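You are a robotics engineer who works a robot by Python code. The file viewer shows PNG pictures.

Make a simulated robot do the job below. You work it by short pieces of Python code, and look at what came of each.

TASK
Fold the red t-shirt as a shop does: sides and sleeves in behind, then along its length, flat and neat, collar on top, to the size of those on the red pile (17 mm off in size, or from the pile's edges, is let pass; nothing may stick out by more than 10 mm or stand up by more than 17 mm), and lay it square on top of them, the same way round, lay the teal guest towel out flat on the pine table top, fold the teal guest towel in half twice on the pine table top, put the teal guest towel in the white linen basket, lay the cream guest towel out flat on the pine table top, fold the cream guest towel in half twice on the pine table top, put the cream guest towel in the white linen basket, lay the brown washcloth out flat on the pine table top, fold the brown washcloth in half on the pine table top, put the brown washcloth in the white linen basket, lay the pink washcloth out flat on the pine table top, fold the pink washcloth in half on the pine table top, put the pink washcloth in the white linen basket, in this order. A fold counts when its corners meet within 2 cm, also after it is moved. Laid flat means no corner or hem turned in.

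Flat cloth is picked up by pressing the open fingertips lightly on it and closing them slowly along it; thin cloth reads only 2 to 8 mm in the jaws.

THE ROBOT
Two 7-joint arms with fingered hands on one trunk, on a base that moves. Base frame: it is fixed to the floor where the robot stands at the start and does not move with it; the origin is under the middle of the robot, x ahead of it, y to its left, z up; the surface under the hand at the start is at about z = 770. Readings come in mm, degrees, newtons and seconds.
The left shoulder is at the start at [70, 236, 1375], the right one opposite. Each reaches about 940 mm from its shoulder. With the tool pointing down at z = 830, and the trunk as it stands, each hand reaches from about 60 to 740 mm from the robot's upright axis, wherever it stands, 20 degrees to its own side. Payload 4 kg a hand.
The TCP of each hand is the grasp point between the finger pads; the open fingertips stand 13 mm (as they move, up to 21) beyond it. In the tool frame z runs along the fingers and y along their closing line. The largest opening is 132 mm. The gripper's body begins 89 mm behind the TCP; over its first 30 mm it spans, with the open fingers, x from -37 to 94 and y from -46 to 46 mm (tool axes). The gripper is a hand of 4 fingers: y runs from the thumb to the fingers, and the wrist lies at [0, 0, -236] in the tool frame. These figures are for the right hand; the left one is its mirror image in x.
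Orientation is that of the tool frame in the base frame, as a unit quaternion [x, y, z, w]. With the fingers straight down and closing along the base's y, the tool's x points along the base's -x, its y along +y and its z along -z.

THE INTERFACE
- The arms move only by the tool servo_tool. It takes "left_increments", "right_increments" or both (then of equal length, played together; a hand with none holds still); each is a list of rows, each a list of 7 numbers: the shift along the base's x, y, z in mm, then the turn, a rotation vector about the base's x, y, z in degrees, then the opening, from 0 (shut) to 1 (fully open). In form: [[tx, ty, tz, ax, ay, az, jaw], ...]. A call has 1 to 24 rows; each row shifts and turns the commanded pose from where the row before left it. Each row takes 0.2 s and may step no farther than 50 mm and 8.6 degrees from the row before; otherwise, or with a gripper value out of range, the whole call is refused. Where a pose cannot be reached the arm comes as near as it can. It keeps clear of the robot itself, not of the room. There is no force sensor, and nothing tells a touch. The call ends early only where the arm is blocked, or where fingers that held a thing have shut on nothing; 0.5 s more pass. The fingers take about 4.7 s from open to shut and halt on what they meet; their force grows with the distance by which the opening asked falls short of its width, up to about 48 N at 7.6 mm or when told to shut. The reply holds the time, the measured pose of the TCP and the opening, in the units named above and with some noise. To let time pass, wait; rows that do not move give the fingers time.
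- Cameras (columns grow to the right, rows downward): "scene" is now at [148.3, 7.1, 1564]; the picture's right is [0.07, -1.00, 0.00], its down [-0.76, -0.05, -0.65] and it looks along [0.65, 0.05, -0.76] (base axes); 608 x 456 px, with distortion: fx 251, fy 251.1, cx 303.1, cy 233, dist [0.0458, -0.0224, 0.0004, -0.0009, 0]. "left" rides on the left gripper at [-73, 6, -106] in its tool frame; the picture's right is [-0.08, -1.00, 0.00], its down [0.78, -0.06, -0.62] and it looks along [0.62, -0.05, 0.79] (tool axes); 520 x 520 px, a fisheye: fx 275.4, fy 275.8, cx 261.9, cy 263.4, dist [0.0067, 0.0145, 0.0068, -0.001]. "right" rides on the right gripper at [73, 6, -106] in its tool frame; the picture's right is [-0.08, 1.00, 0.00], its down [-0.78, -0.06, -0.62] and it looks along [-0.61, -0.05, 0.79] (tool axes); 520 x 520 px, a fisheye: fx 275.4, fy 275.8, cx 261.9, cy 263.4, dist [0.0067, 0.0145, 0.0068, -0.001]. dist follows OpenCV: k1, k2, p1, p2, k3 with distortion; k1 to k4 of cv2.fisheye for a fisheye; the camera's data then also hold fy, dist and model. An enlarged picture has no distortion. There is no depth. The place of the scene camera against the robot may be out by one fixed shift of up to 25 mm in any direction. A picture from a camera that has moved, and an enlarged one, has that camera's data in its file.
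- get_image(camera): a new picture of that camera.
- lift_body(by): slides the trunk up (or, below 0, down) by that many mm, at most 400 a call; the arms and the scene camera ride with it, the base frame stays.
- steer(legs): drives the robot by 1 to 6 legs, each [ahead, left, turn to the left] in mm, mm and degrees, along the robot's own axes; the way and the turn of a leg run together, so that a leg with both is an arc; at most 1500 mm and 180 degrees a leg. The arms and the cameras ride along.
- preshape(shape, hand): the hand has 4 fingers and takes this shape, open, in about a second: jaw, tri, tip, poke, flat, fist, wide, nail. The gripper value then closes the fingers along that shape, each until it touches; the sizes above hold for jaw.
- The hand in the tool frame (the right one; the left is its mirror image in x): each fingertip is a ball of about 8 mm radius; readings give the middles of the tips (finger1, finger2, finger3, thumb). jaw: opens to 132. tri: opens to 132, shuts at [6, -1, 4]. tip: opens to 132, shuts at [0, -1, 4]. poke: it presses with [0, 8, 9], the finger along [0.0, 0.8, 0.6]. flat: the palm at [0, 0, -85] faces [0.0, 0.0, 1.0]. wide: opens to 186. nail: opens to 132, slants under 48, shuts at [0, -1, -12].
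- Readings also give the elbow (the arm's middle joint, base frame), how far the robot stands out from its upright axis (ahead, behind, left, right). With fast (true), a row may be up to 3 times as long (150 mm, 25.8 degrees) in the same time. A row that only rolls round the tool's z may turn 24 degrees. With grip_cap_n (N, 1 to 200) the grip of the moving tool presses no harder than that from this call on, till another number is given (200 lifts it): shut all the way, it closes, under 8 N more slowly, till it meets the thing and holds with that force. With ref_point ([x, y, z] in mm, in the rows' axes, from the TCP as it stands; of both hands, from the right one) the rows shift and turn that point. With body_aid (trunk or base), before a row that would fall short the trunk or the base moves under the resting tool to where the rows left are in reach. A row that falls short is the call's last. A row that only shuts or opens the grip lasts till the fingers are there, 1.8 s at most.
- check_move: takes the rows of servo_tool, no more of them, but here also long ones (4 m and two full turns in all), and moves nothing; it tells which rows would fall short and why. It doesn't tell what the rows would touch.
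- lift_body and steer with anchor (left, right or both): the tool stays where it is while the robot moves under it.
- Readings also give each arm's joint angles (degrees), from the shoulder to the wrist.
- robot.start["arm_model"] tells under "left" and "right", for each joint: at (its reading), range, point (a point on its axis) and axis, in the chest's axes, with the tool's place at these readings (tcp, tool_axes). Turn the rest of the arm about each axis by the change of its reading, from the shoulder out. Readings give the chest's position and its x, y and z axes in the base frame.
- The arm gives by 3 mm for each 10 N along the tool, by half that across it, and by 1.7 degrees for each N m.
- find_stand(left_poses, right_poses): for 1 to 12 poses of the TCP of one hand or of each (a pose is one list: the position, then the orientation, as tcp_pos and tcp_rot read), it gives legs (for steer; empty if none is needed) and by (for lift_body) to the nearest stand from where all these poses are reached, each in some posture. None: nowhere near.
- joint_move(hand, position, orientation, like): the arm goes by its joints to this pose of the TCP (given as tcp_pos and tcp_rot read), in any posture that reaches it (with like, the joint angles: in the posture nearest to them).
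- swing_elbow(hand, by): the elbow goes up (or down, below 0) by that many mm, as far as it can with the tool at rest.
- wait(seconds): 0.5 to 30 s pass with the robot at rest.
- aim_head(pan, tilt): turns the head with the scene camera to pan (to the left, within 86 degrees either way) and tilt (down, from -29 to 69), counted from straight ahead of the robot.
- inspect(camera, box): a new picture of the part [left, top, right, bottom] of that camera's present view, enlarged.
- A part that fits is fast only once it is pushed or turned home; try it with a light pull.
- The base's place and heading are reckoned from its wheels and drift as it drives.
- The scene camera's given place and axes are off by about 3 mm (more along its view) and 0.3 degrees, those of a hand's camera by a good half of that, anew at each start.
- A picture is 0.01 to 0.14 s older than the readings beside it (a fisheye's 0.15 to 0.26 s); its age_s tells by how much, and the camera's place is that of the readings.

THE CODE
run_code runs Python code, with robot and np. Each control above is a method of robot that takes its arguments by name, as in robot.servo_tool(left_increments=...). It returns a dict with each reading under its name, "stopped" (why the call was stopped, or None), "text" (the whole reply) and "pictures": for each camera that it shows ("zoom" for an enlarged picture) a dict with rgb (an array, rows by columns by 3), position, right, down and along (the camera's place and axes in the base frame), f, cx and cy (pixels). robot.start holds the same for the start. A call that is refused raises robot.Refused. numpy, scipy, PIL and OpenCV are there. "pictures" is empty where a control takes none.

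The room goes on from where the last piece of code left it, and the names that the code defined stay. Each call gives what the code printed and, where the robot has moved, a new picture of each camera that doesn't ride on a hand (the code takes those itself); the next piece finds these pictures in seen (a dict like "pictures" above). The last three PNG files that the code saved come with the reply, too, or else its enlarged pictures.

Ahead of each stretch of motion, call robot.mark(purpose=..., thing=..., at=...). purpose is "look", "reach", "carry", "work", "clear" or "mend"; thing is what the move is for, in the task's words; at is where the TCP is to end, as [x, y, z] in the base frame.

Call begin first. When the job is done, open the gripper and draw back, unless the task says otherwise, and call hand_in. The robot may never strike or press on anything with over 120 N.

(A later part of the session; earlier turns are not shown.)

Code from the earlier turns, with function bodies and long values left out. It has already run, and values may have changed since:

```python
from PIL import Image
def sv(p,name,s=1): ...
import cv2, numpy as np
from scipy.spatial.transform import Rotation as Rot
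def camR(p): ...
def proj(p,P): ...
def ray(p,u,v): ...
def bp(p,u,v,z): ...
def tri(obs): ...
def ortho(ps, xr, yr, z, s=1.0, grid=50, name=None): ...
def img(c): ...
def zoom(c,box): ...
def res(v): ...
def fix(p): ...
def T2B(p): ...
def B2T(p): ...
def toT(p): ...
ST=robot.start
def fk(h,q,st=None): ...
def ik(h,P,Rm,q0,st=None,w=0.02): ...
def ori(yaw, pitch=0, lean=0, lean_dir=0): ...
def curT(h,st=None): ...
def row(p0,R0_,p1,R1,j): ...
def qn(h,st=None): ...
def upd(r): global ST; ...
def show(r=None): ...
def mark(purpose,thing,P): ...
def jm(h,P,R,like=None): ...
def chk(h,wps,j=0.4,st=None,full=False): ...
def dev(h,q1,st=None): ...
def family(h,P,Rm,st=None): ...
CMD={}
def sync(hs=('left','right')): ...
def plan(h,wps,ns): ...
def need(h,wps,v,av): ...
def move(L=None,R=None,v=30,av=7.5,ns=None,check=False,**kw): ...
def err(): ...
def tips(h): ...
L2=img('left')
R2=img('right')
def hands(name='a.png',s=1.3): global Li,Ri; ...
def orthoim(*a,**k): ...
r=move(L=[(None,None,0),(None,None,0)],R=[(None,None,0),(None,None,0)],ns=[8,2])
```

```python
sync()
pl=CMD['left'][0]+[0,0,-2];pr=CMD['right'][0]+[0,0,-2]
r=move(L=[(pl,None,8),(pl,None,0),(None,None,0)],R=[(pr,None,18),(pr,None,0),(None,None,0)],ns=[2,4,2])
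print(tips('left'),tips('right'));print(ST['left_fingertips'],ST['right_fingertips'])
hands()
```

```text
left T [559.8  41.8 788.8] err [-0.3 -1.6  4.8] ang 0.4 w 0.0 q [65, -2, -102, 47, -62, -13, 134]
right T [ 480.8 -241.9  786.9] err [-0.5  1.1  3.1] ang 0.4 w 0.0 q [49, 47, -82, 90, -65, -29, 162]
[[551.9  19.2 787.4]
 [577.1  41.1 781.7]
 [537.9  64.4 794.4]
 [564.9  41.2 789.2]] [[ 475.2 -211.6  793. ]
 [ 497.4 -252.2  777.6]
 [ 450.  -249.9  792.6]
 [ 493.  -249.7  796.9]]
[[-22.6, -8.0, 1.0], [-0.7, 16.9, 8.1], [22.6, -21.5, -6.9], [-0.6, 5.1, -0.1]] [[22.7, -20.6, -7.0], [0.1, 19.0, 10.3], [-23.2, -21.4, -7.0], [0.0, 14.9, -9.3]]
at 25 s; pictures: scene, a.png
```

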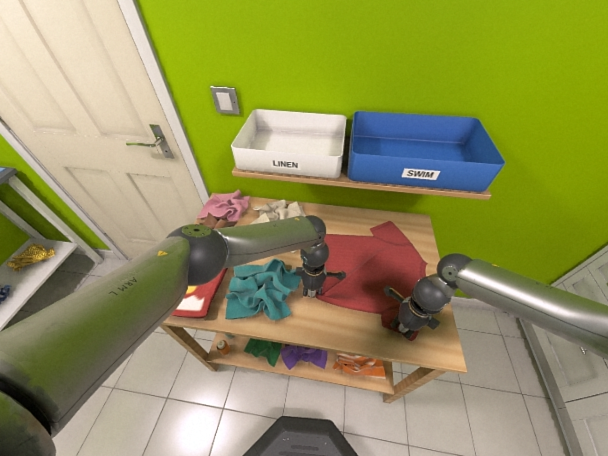

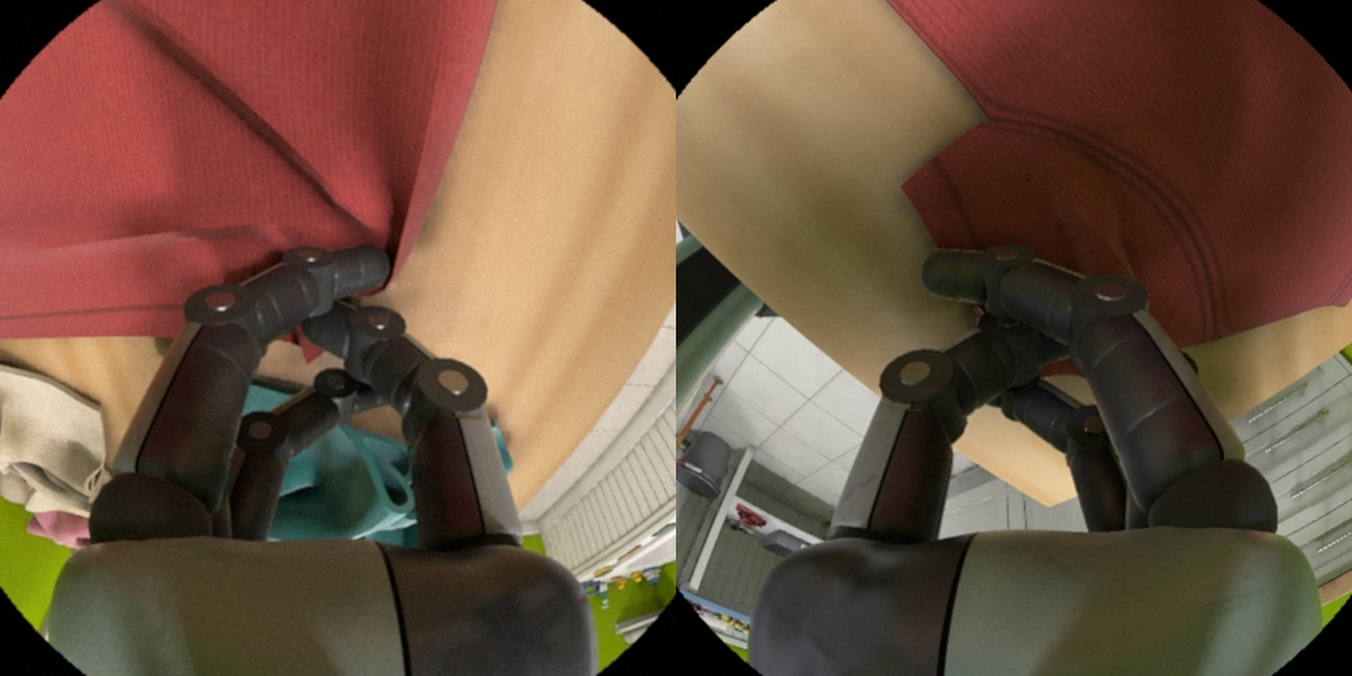

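```python
def scene(box=None): 
    return toT(fix(img('scene') if box is None else zoom('scene',box)))
def sbox(ar,br,z=773,m=6):
    s=fix(img('scene'));uv=proj(s,np.array([T2B((a,b,z)) for a in ar for b in br]))
    lo=np.nanmin(uv,0)-m;hi=np.nanmax(uv,0)+m
    return [max(lo[0],0),max(lo[1],0),min(hi[0],608),min(hi[1],456)]
def top(ar,br,z=773,s=1.5,grid=50,name='b.png',tiles=(1,1)):
    ps=[scene()]
    A=np.linspace(*ar,tiles[0]+1);B=np.linspace(*br,tiles[1]+1)
    for i in range(tiles[0]):
        for j in range(tiles[1]): ps.append(scene(sbox(A[i:i+2],B[j:j+2],z)))
    global PS;PS=ps
    return ortho(ps,ar,br,z,s,grid=grid,name=name)
top((370,1010),(-430,140),tiles=(2,2))
a=zoom('left',[150,130,370,350]);b=zoom('right',[130,130,350,350]);sv(np.hstack([a['rgb'],b['rgb']]),'a.png',1.3)
```

```text
at 33 s; pictures: b.png, a.png
```

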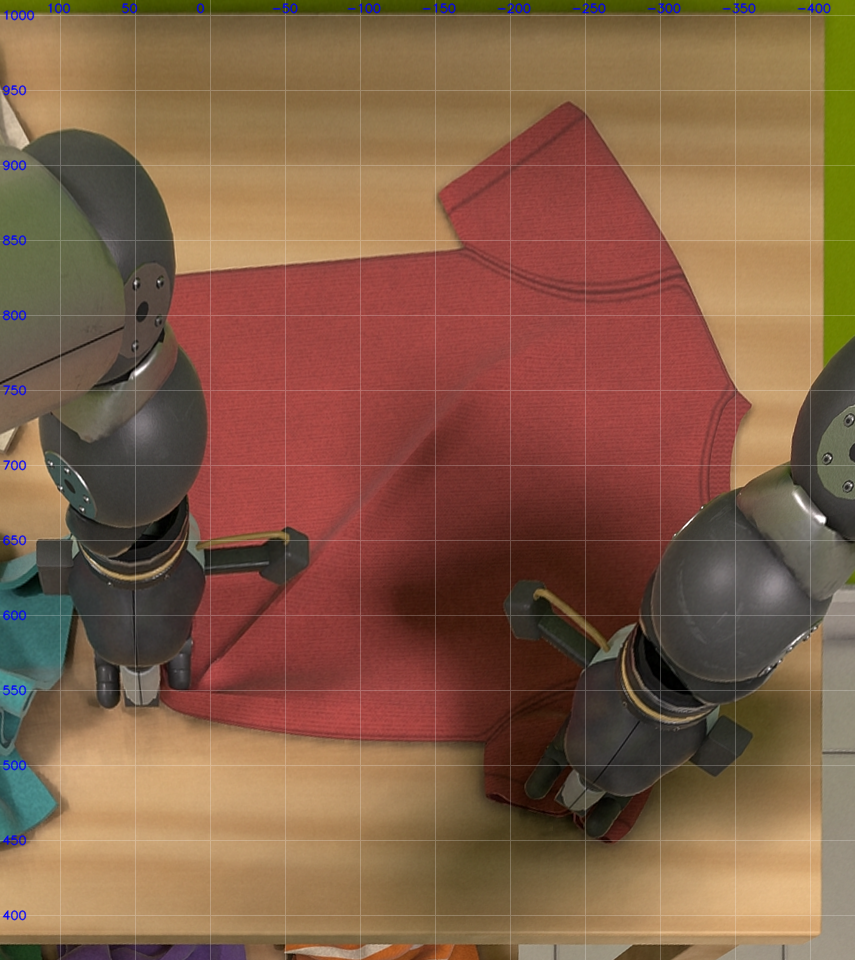

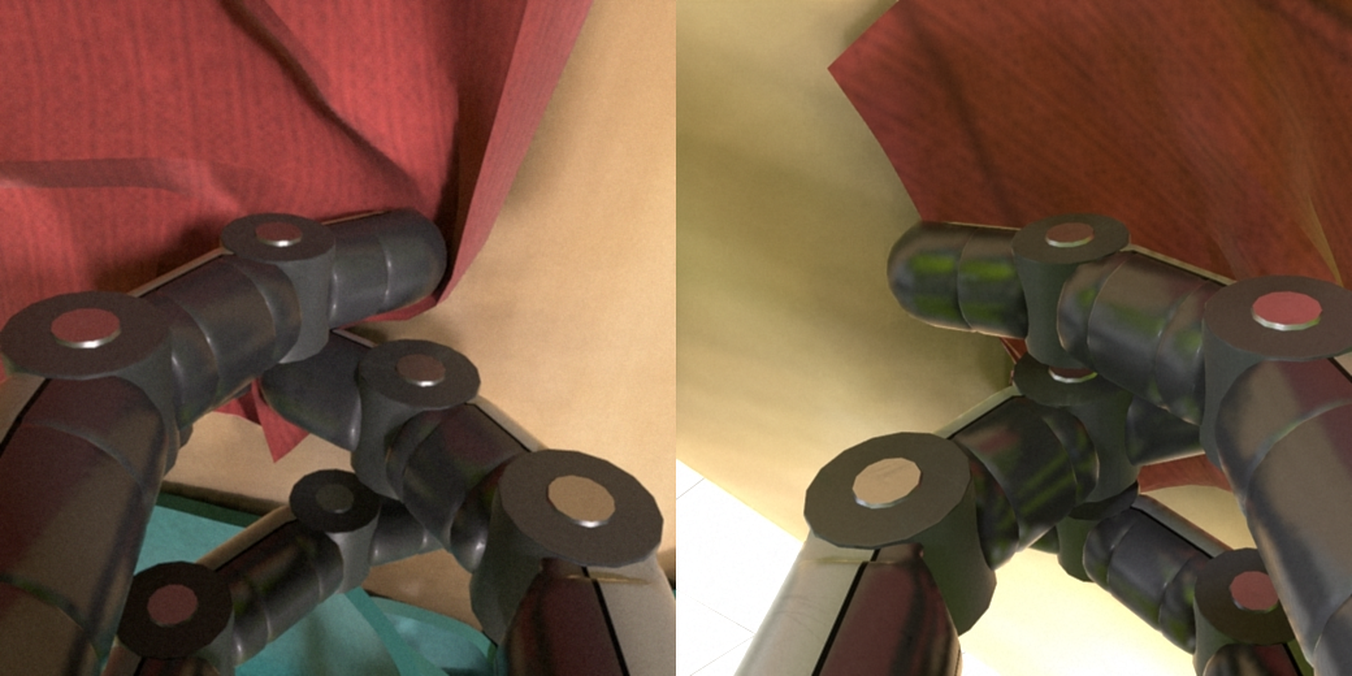

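```python
mark('work','red t-shirt',(520,35,805))
move(L=[((556,42,800),None,0),((525,36,808),None,0)],R=[((477,-243,800),None,0),((436,-252,808),None,0)],v=12)
print(ST['left_fingertips'],ST['right_fingertips'])
hands();top((370,1010),(-430,140),tiles=(1,1));
```

```text
left T [525.5  36.4 808.4] err [0.5 0.4 0.4] ang 0.2 w 0.0 q [66, 4, -99, 62, -67, -19, 142]
right T [ 436.3 -252.3  807.8] err [ 0.3 -0.3 -0.2] ang 0.0 w 0.0 q [47, 54, -80, 102, -67, -32, 167]
[[-23.2, -19.0, -6.3], [0.4, 21.1, 10.2], [22.6, -21.5, -6.9], [0.4, 10.4, -2.9]] [[23.1, 4.5, 5.0], [0.7, 8.3, 7.4], [-23.5, 3.7, 5.2], [0.5, -6.1, 3.5]]
at 38 s; pictures: scene, a.png, b.png
```

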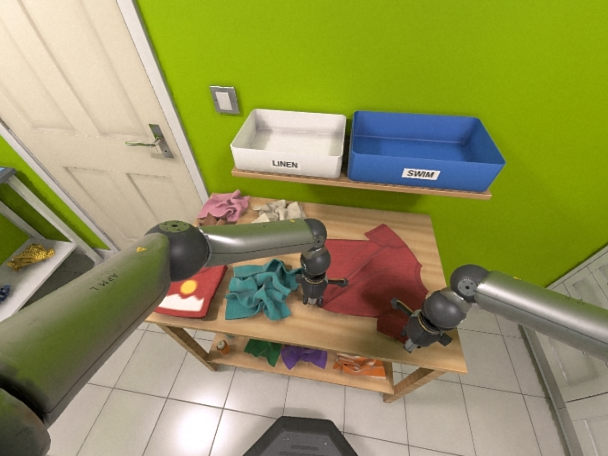

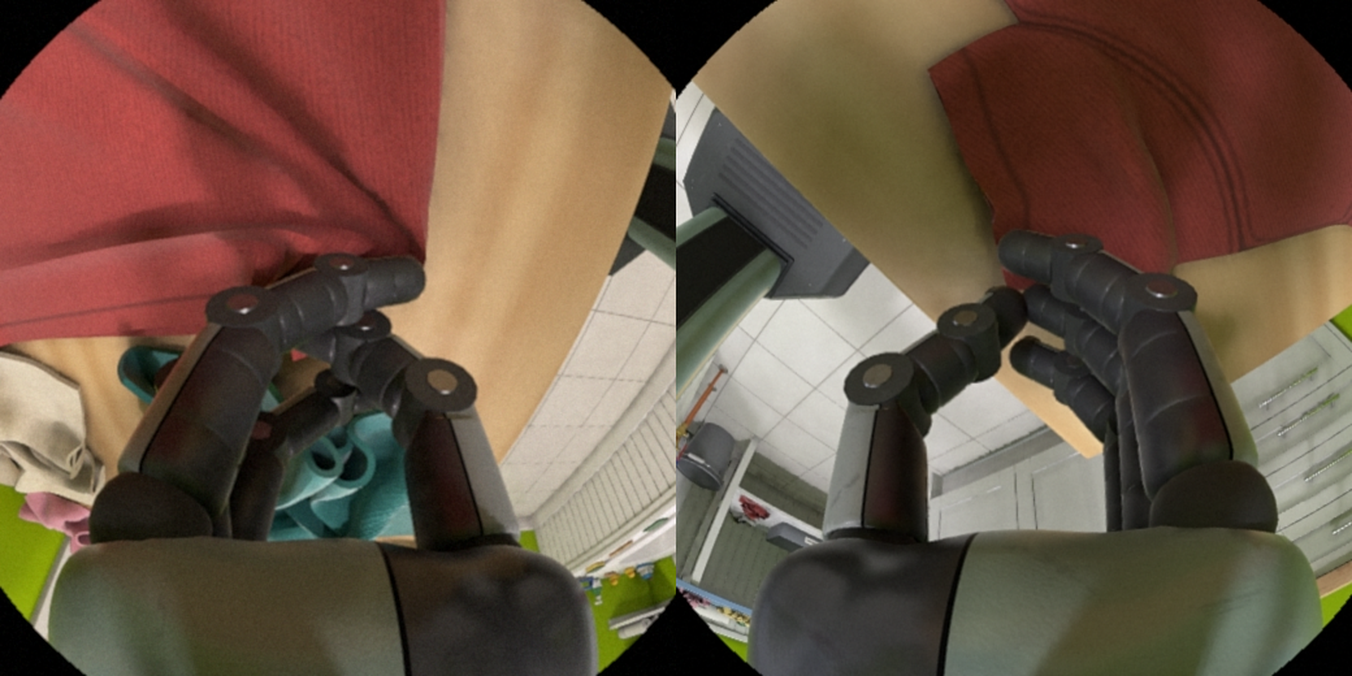

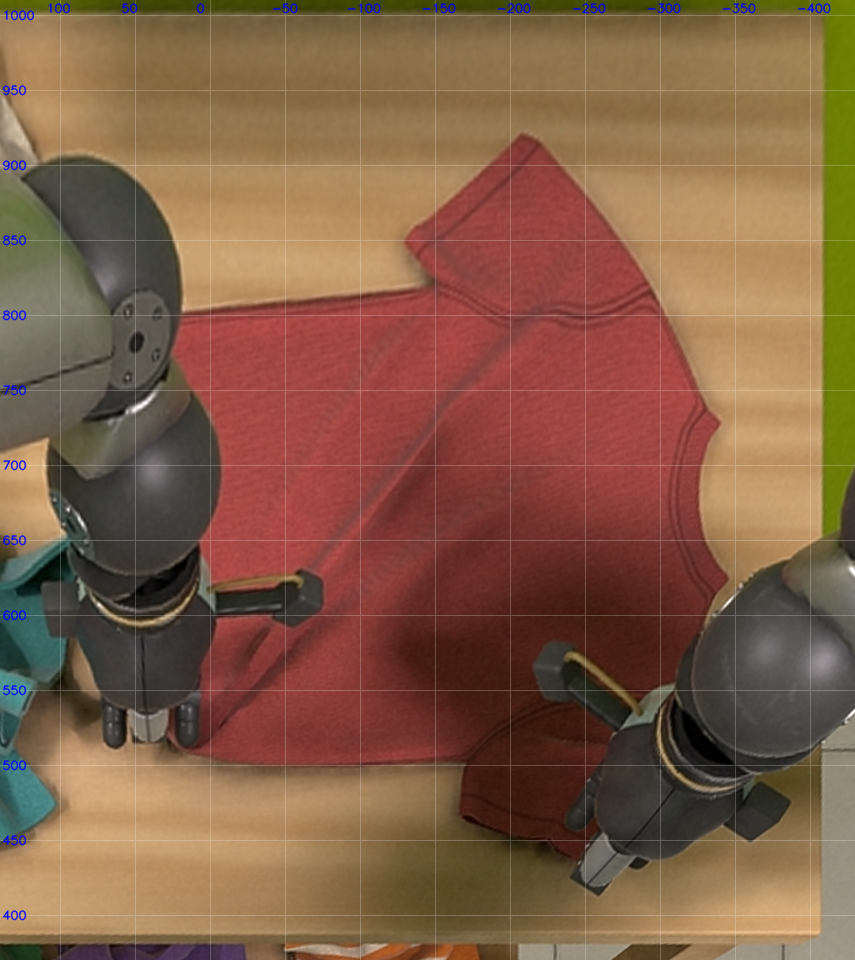

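```python
mark('mend','red t-shirt',(468,-228,812))
move(R=[((468,-228,815),ori(-25,3),40)],v=12,grip_cap_n=8)
hands()
sv(orthoim(toT(Ri),(400,600),(-330,-130),774,4,grid=20),'b.png')
```

```text
left T [525.4  36.2 808.3] err [0.4 0.2 0.3] ang 0.2 w 0.0 q [66, 4, -99, 62, -67, -19, 142]
right T [ 468.8 -228.7  815. ] err [ 0.8 -0.7  0. ] ang 0.2 w 34.8 q [50, 48, -80, 97, -70, -31, 161]
at 40 s; pictures: scene, a.png, b.png
```

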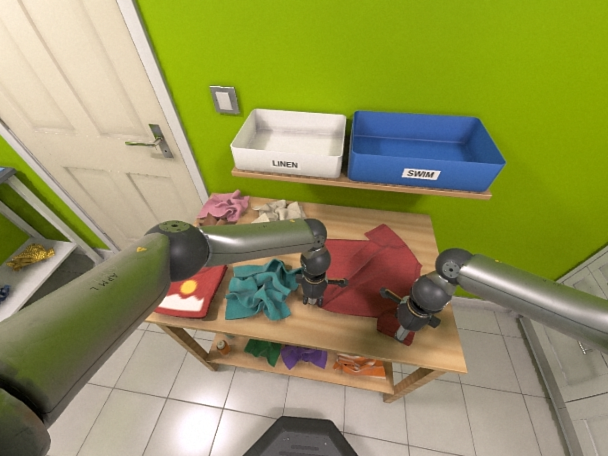

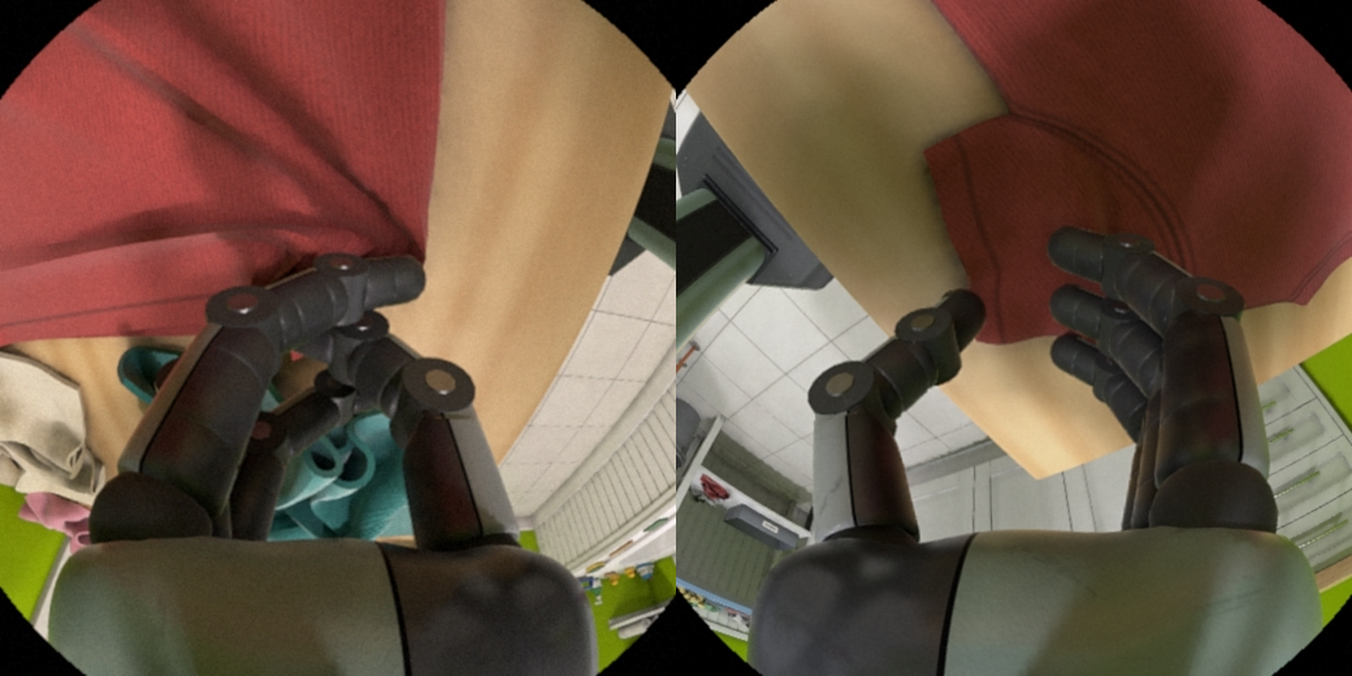

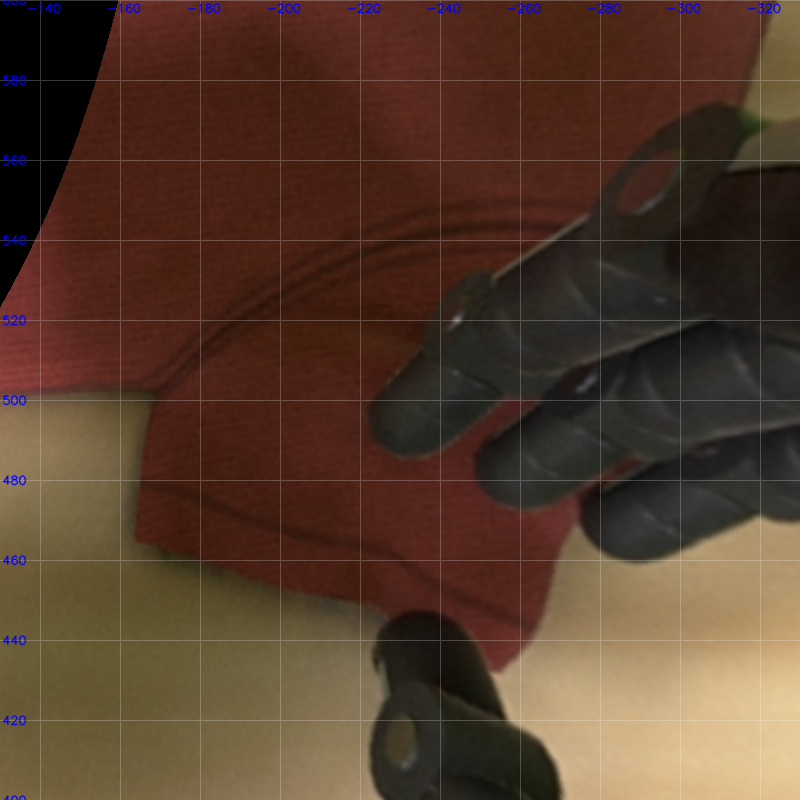

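```python
mark('mend','red t-shirt',(477,-228,785))
move(R=[((477,-228,795),ori(-20,3),38),((477,-228,784.5),None,38)],v=[10,5])
r=move(R=[(None,None,0)],ns=[7],grip_cap_n=7)
print(r['time'],ST['right_fingertips'])
hands()
```

```text
left T [525.3  36.3 808.6] err [0.3 0.3 0.6] ang 0.2 w 0.0 q [66, 4, -99, 62, -67, -19, 142]
right T [ 477.4 -229.   785.6] err [ 0.4 -1.   1.1] ang 0.2 w 37.7 q [50, 46, -83, 91, -64, -30, 151]
left T [525.4  36.2 808.4] err [0.4 0.2 0.4] ang 0.2 w 0.0 q [66, 4, -99, 62, -67, -19, 142]
right T [ 477.1 -228.9  784.6] err [ 0.1 -0.9  0.1] ang 0.2 w 14.8 q [50, 46, -83, 91, -64, -30, 151]
44.1 [[23.4, 14.2, 2.8], [-0.7, 13.8, 4.0], [-22.9, 12.5, 4.6], [0.6, -11.1, 0.9]]
at 44 s; pictures: scene, a.png
```

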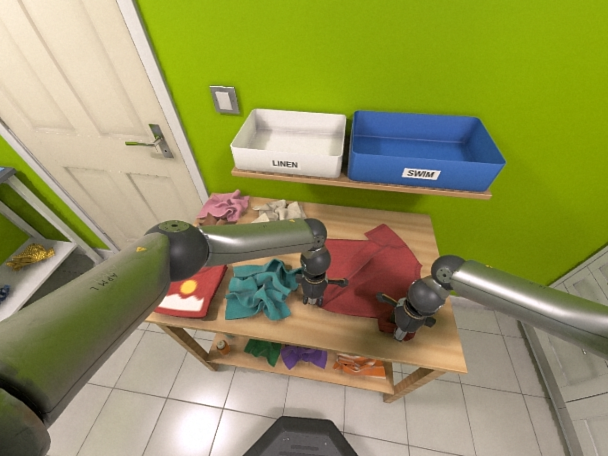

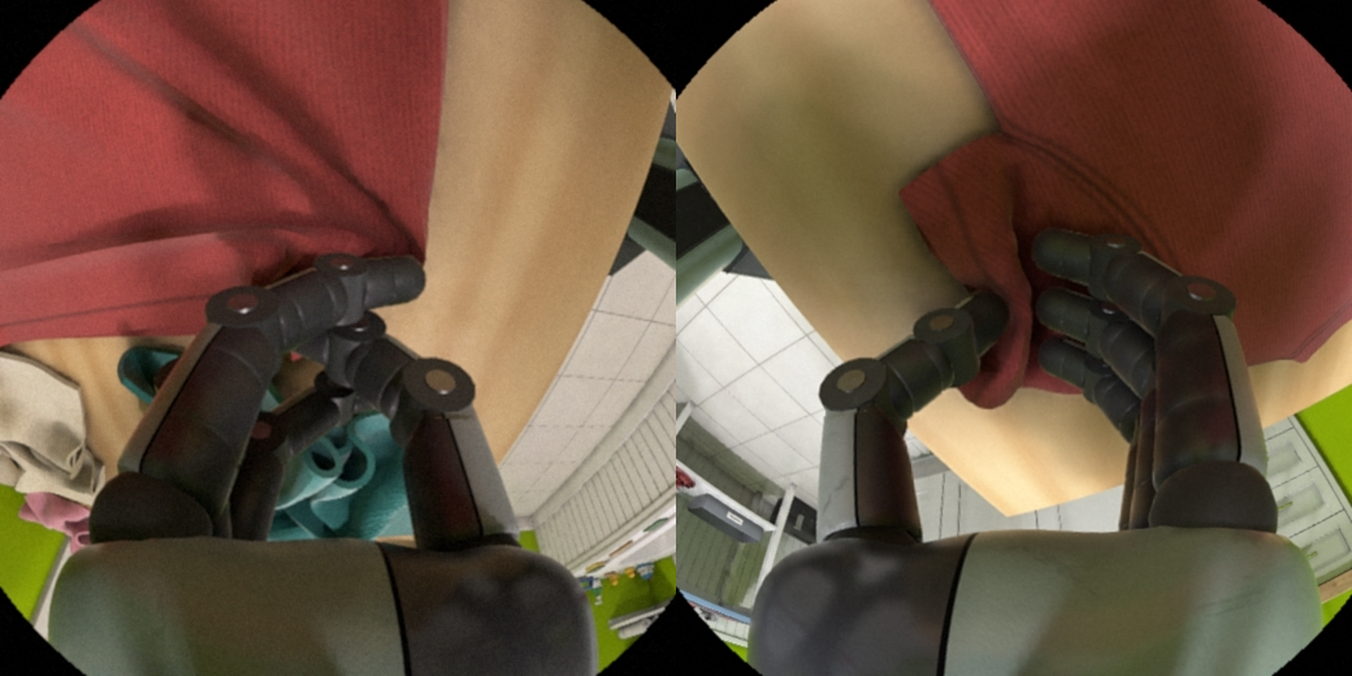

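```python
r=upd(robot.wait(seconds=1.0));err();print(r['time'],ST['right_fingertips'],ST['left_fingertips'])
hands()
```

```text
left T [525.4  36.2 808.4] err [0.4 0.2 0.4] ang 0.2 w 0.0 q [66, 4, -99, 62, -67, -19, 142]
right T [ 477.1 -228.8  784.7] err [ 0.1 -0.8  0.2] ang 0.2 w 7.4 q [50, 46, -83, 91, -64, -30, 151]
45.1 [[22.6, 10.3, 4.8], [0.2, 11.5, 4.6], [-22.6, 9.0, 3.5], [-0.1, -8.0, 0.4]] [[-23.2, -19.0, -6.3], [0.3, 20.8, 10.2], [22.6, -21.5, -6.9], [0.6, 11.3, -3.5]]
at 45 s; pictures: scene, a.png
```

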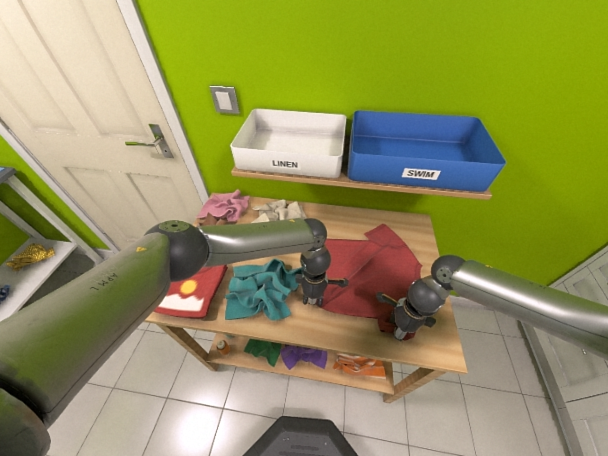

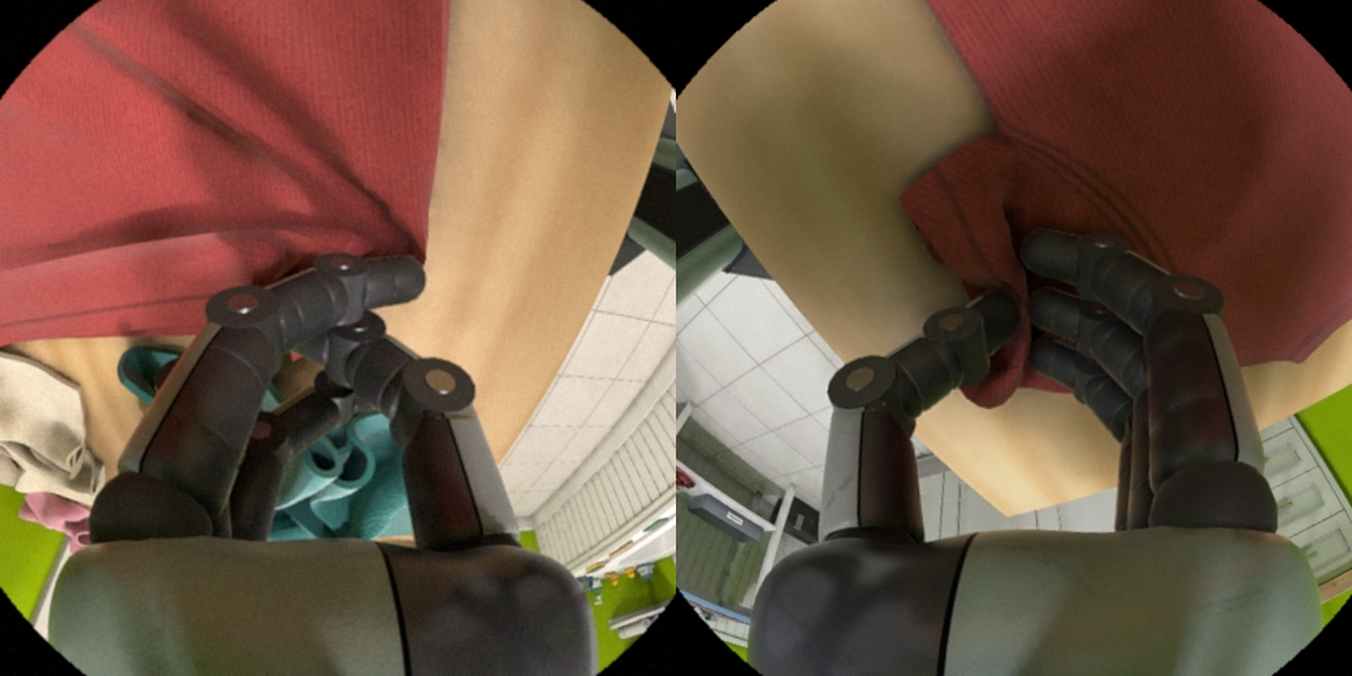

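```python
r=upd(robot.wait(seconds=0.8));err();print(r['time'],ST['right_fingertips'])
mark('work','red t-shirt',(440,-245,806))
move(R=[((470,-232,797),None,0),((440,-245,806),ori(-25,3),0)],v=12)
print(ST['right_fingertips'])
hands();top((370,1010),(-430,200),tiles=(1,1));
```

```text
left T [525.4  36.2 808.4] err [0.4 0.2 0.4] ang 0.2 w 0.0 q [66, 4, -99, 62, -67, -19, 142]
right T [ 477.1 -228.8  784.9] err [ 0.1 -0.8  0.4] ang 0.2 w 3.7 q [50, 46, -83, 92, -64, -30, 151]
45.9 [[23.1, 8.2, 3.9], [-0.8, 10.9, 4.9], [-23.2, 6.0, 4.1], [-0.2, -7.1, 1.9]]
left T [525.1  36.1 808.5] err [0.1 0.1 0.5] ang 0.2 w 0.0 q [66, 4, -99, 62, -67, -19, 142]
right T [ 439.8 -245.6  806.5] err [-0.2 -0.6  0.5] ang 0.1 w 1.5 q [48, 53, -82, 102, -66, -32, 160]
[[22.9, 5.7, 4.7], [0.5, 10.9, 6.2], [-23.6, 5.6, 3.2], [-0.2, -7.1, 1.9]]
at 48 s; pictures: scene, a.png, b.png
```

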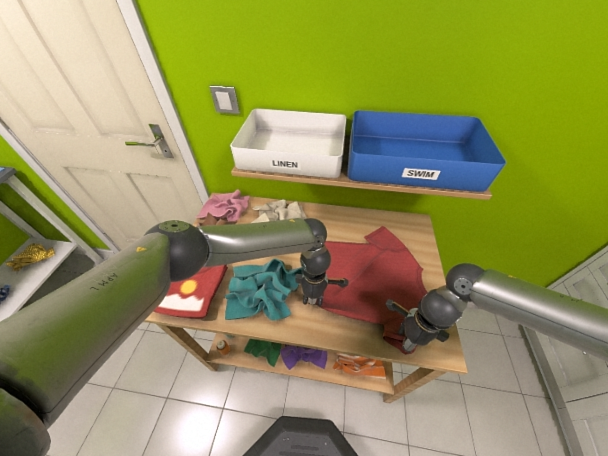

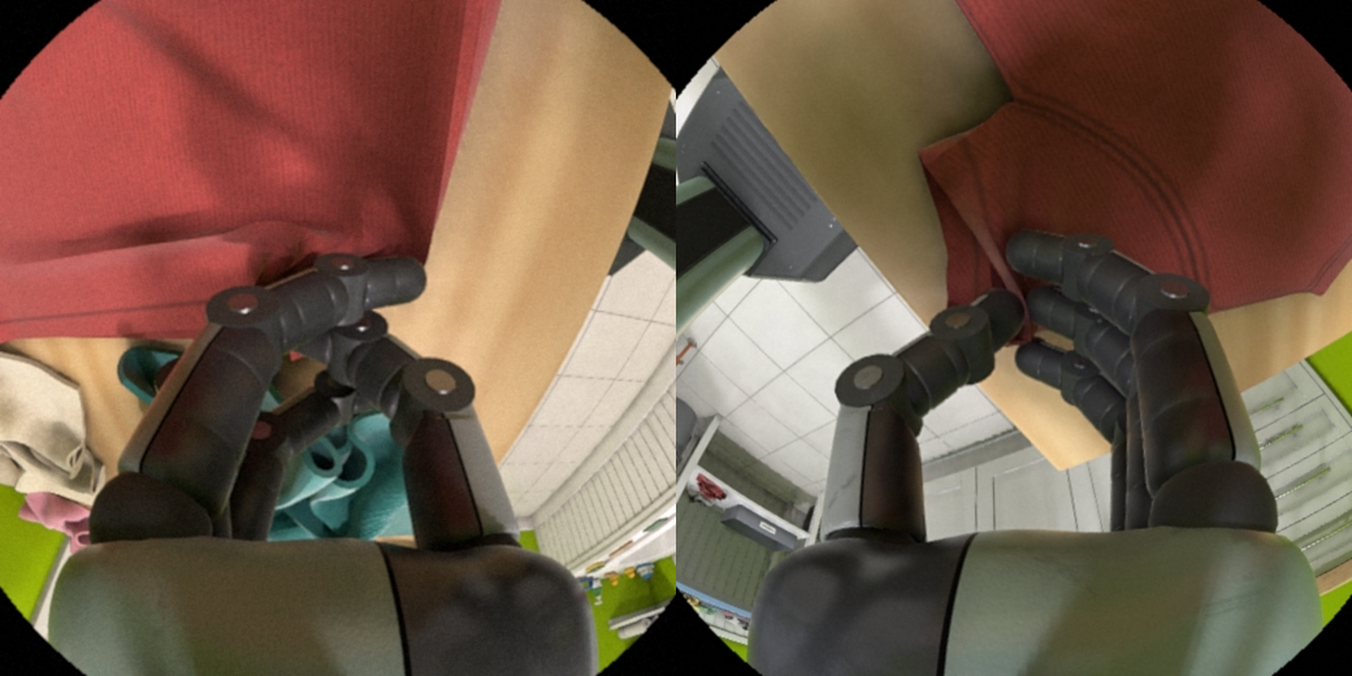

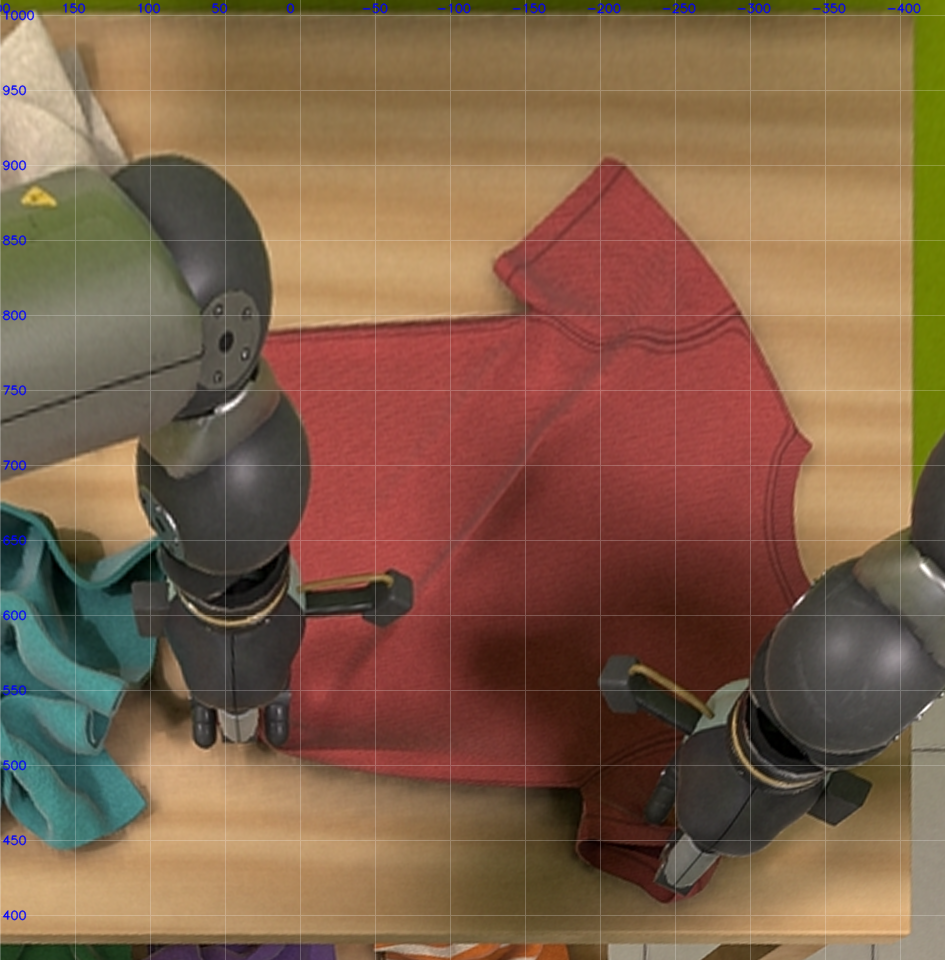

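```python
mark('work','red t-shirt',(420,36,803))
move(L=[((420,36,803),None,0)],R=[((345,-256,803),ori(-28,3),0)],v=14)
hands();top((300,1010),(-430,200),tiles=(1,1));
```

```text
left T [420.3  36.9 803.6] err [0.3 0.9 0.6] ang 0.2 w 0.0 q [61, 11, -100, 85, -70, -30, 157]
right T [ 345.9 -257.1  802.8] err [ 0.9 -1.1 -0.2] ang 0.2 w 1.5 q [41, 60, -85, 116, -61, -39, 167]
at 50 s; pictures: scene, a.png, b.png
```

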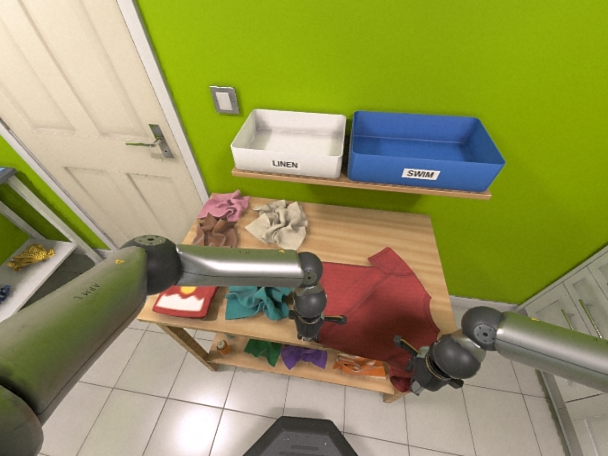

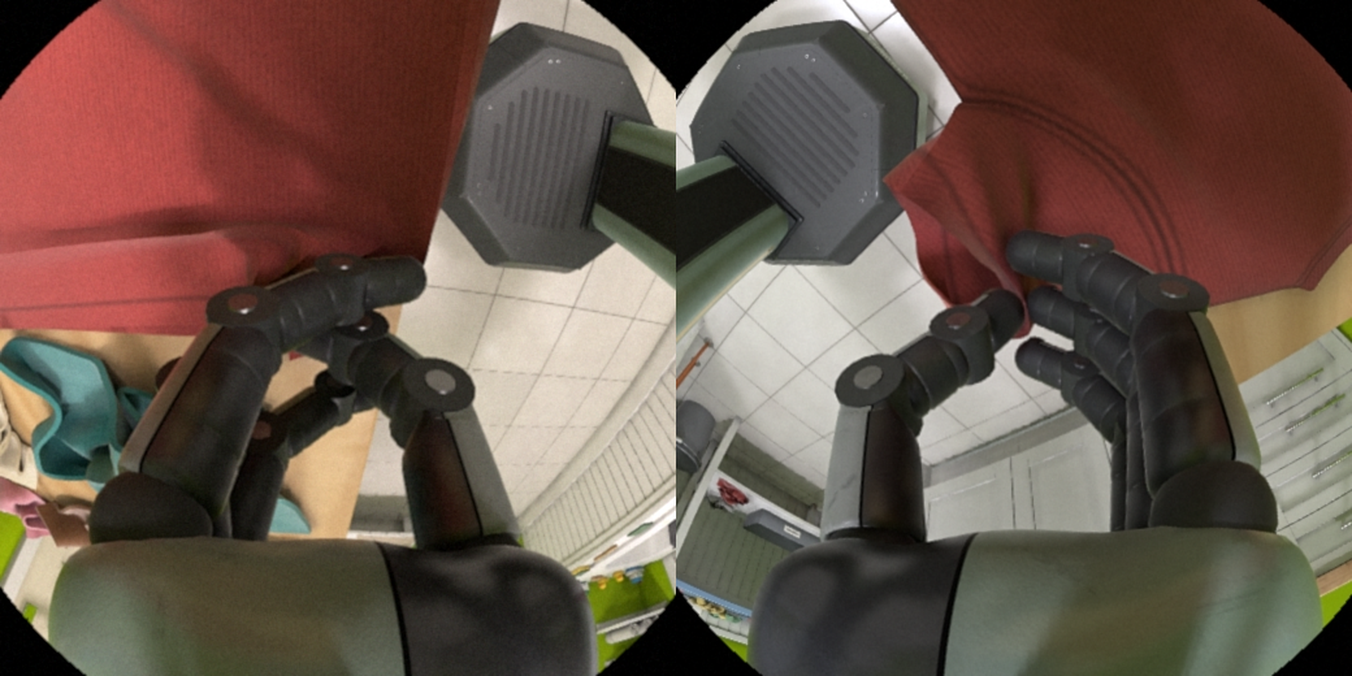

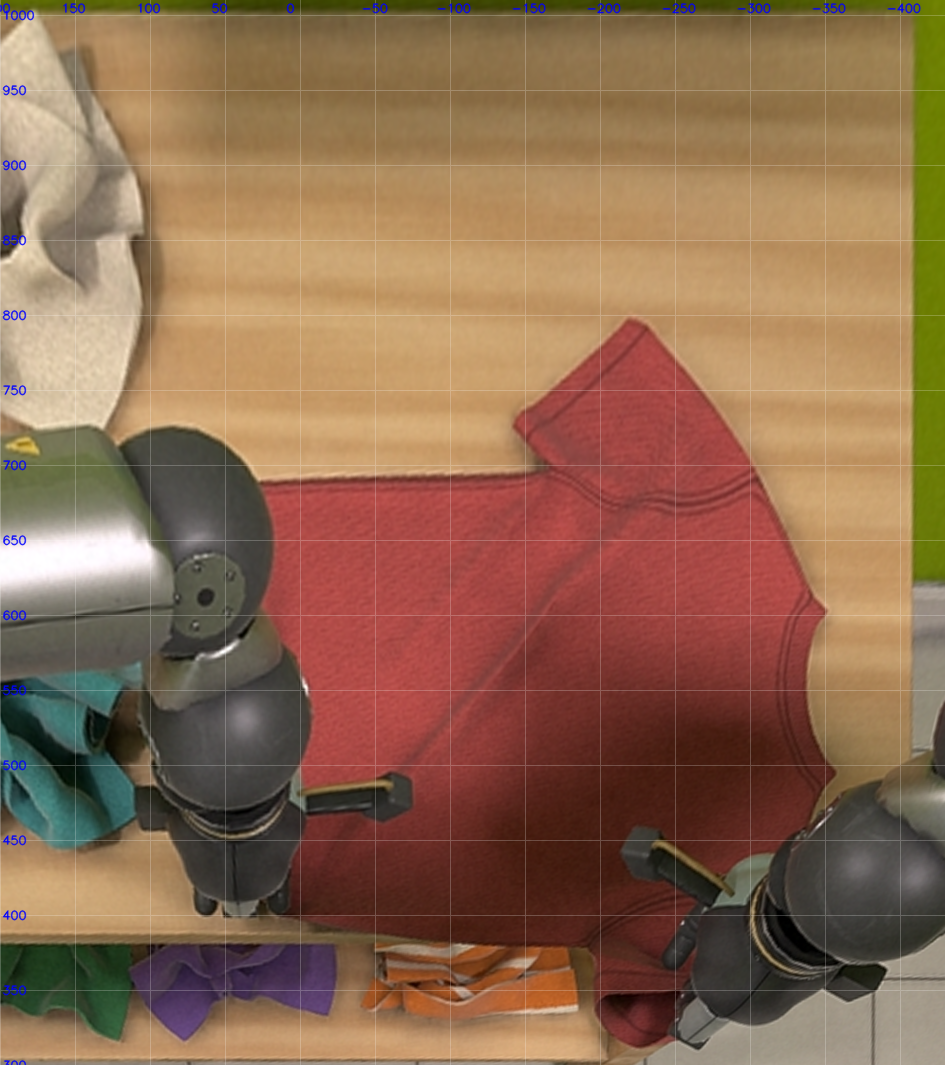

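```python
mark('work','red t-shirt',(395,34,806))
move(L=[((395,34,806),None,0)],R=[((297,-253,808),ori(-26,3),0)],v=12)
hands();top((300,900),(-430,200),tiles=(1,2));
```

```text
left T [395.5  35.  806. ] err [0.5 1.  0. ] ang 0.2 w 0.0 q [61, 12, -101, 90, -71, -31, 161]
right T [ 297.4 -254.6  808.4] err [ 0.4 -1.6  0.4] ang 0.3 w 1.5 q [37, 63, -86, 122, -59, -45, 167]
at 52 s; pictures: scene, a.png, b.png
```

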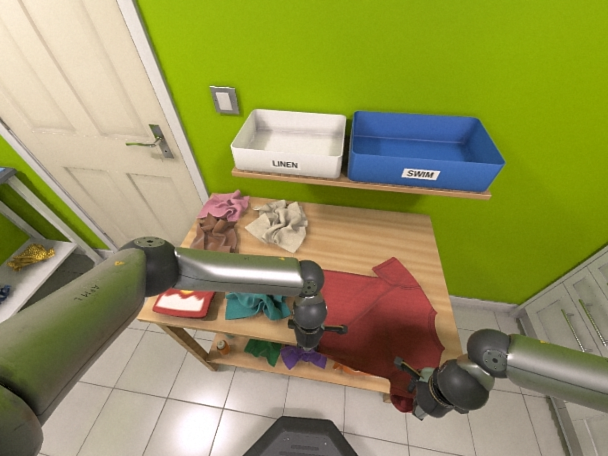

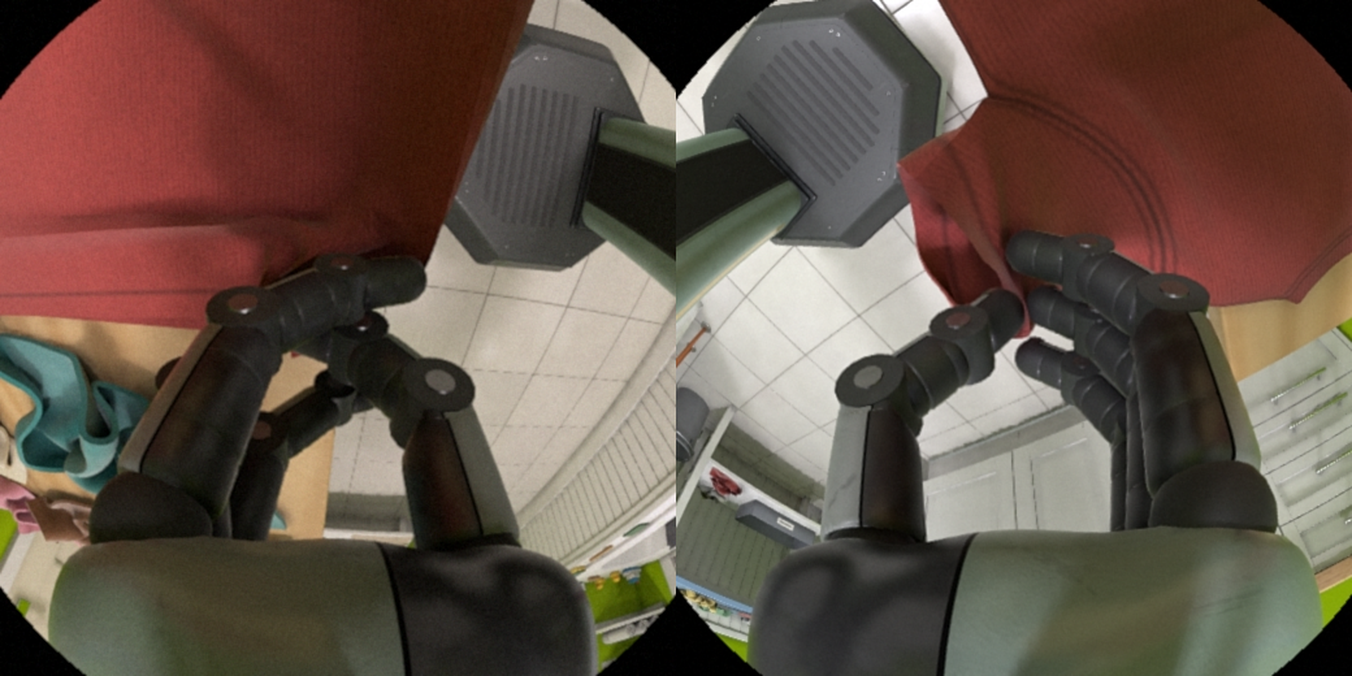

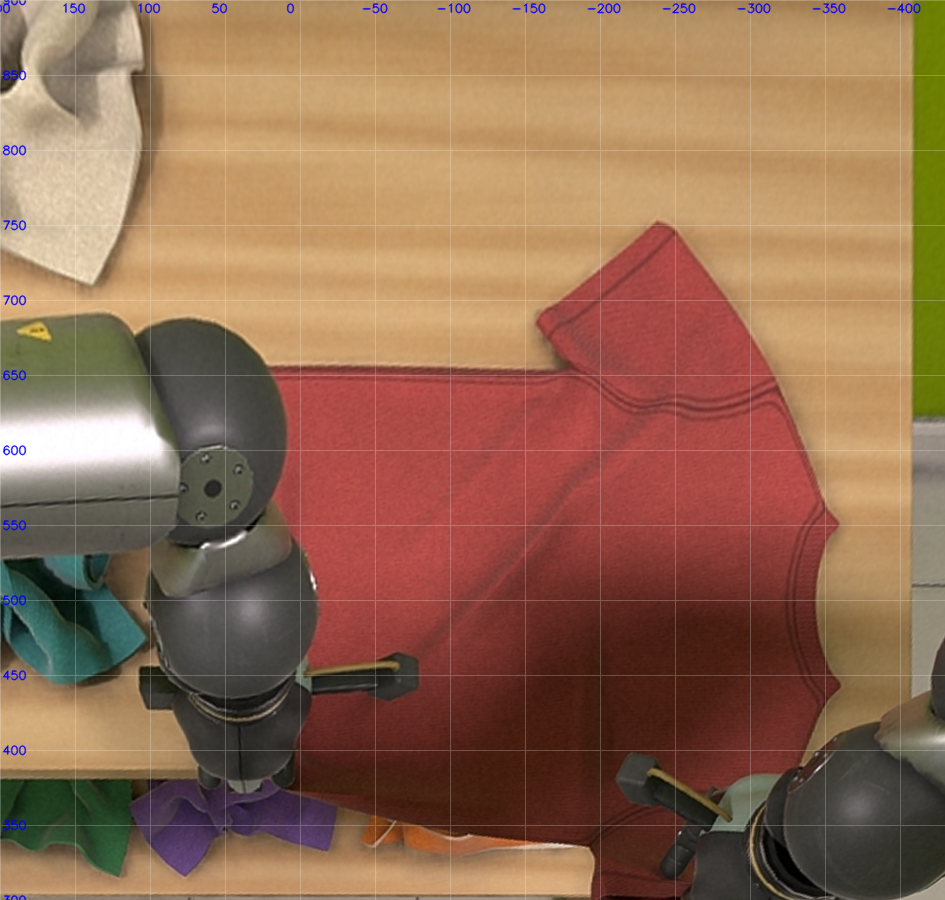

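```python
def arc(c,r0,r1,hgt,z0,z1,ths):
    out=[]
    for t in ths:
        s=t/180;r=r0+(r1-r0)*s
        out.append((c-r*np.cos(np.radians(t)),z0+(z1-z0)*s+hgt*np.sin(np.radians(t))))
    return out
ths=[20,40,60,80,100,120,140]
Rw=[];Lw=[]
for t,(a,z),(al,zl) in zip(ths,arc(409,112,110,84,803,797,ths),arc(420,25,25,22,806,800,ths)):
    s=t/180
    Rw.append(((a,-253+22*s,z),ori(-26+56*s,3-25*s),0));Lw.append(((al,34+6*s,zl),ori(0,3-25*s),0))
print(Rw[-1][0],Lw[-1][0]);move(L=Lw,R=Rw,v=20,check=True)
mark('work','red t-shirt',Rw[-1][0])
move(L=Lw,R=Rw,v=20)
hands();top((300,900),(-430,200),tiles=(1,2));
```

```text
(np.float64(493.6053529400293), -235.88888888888889, np.float64(852.3274925470026)) (np.float64(439.15111107797446), 38.666666666666664, np.float64(815.4746607464373))
left 14 every row is in reach
right 14 every row is in reach
left T [439.2  38.6 816.7] err [ 0.1 -0.1  1.2] ang 0.5 w 0.0 q [67, 2, -102, 60, -77, -1, 145]
right T [ 494.6 -237.3  852.1] err [ 1.  -1.4 -0.2] ang 0.3 w 1.5 q [79, 34, -114, 79, -72, 5, 123]
at 56 s; pictures: scene, a.png, b.png
```

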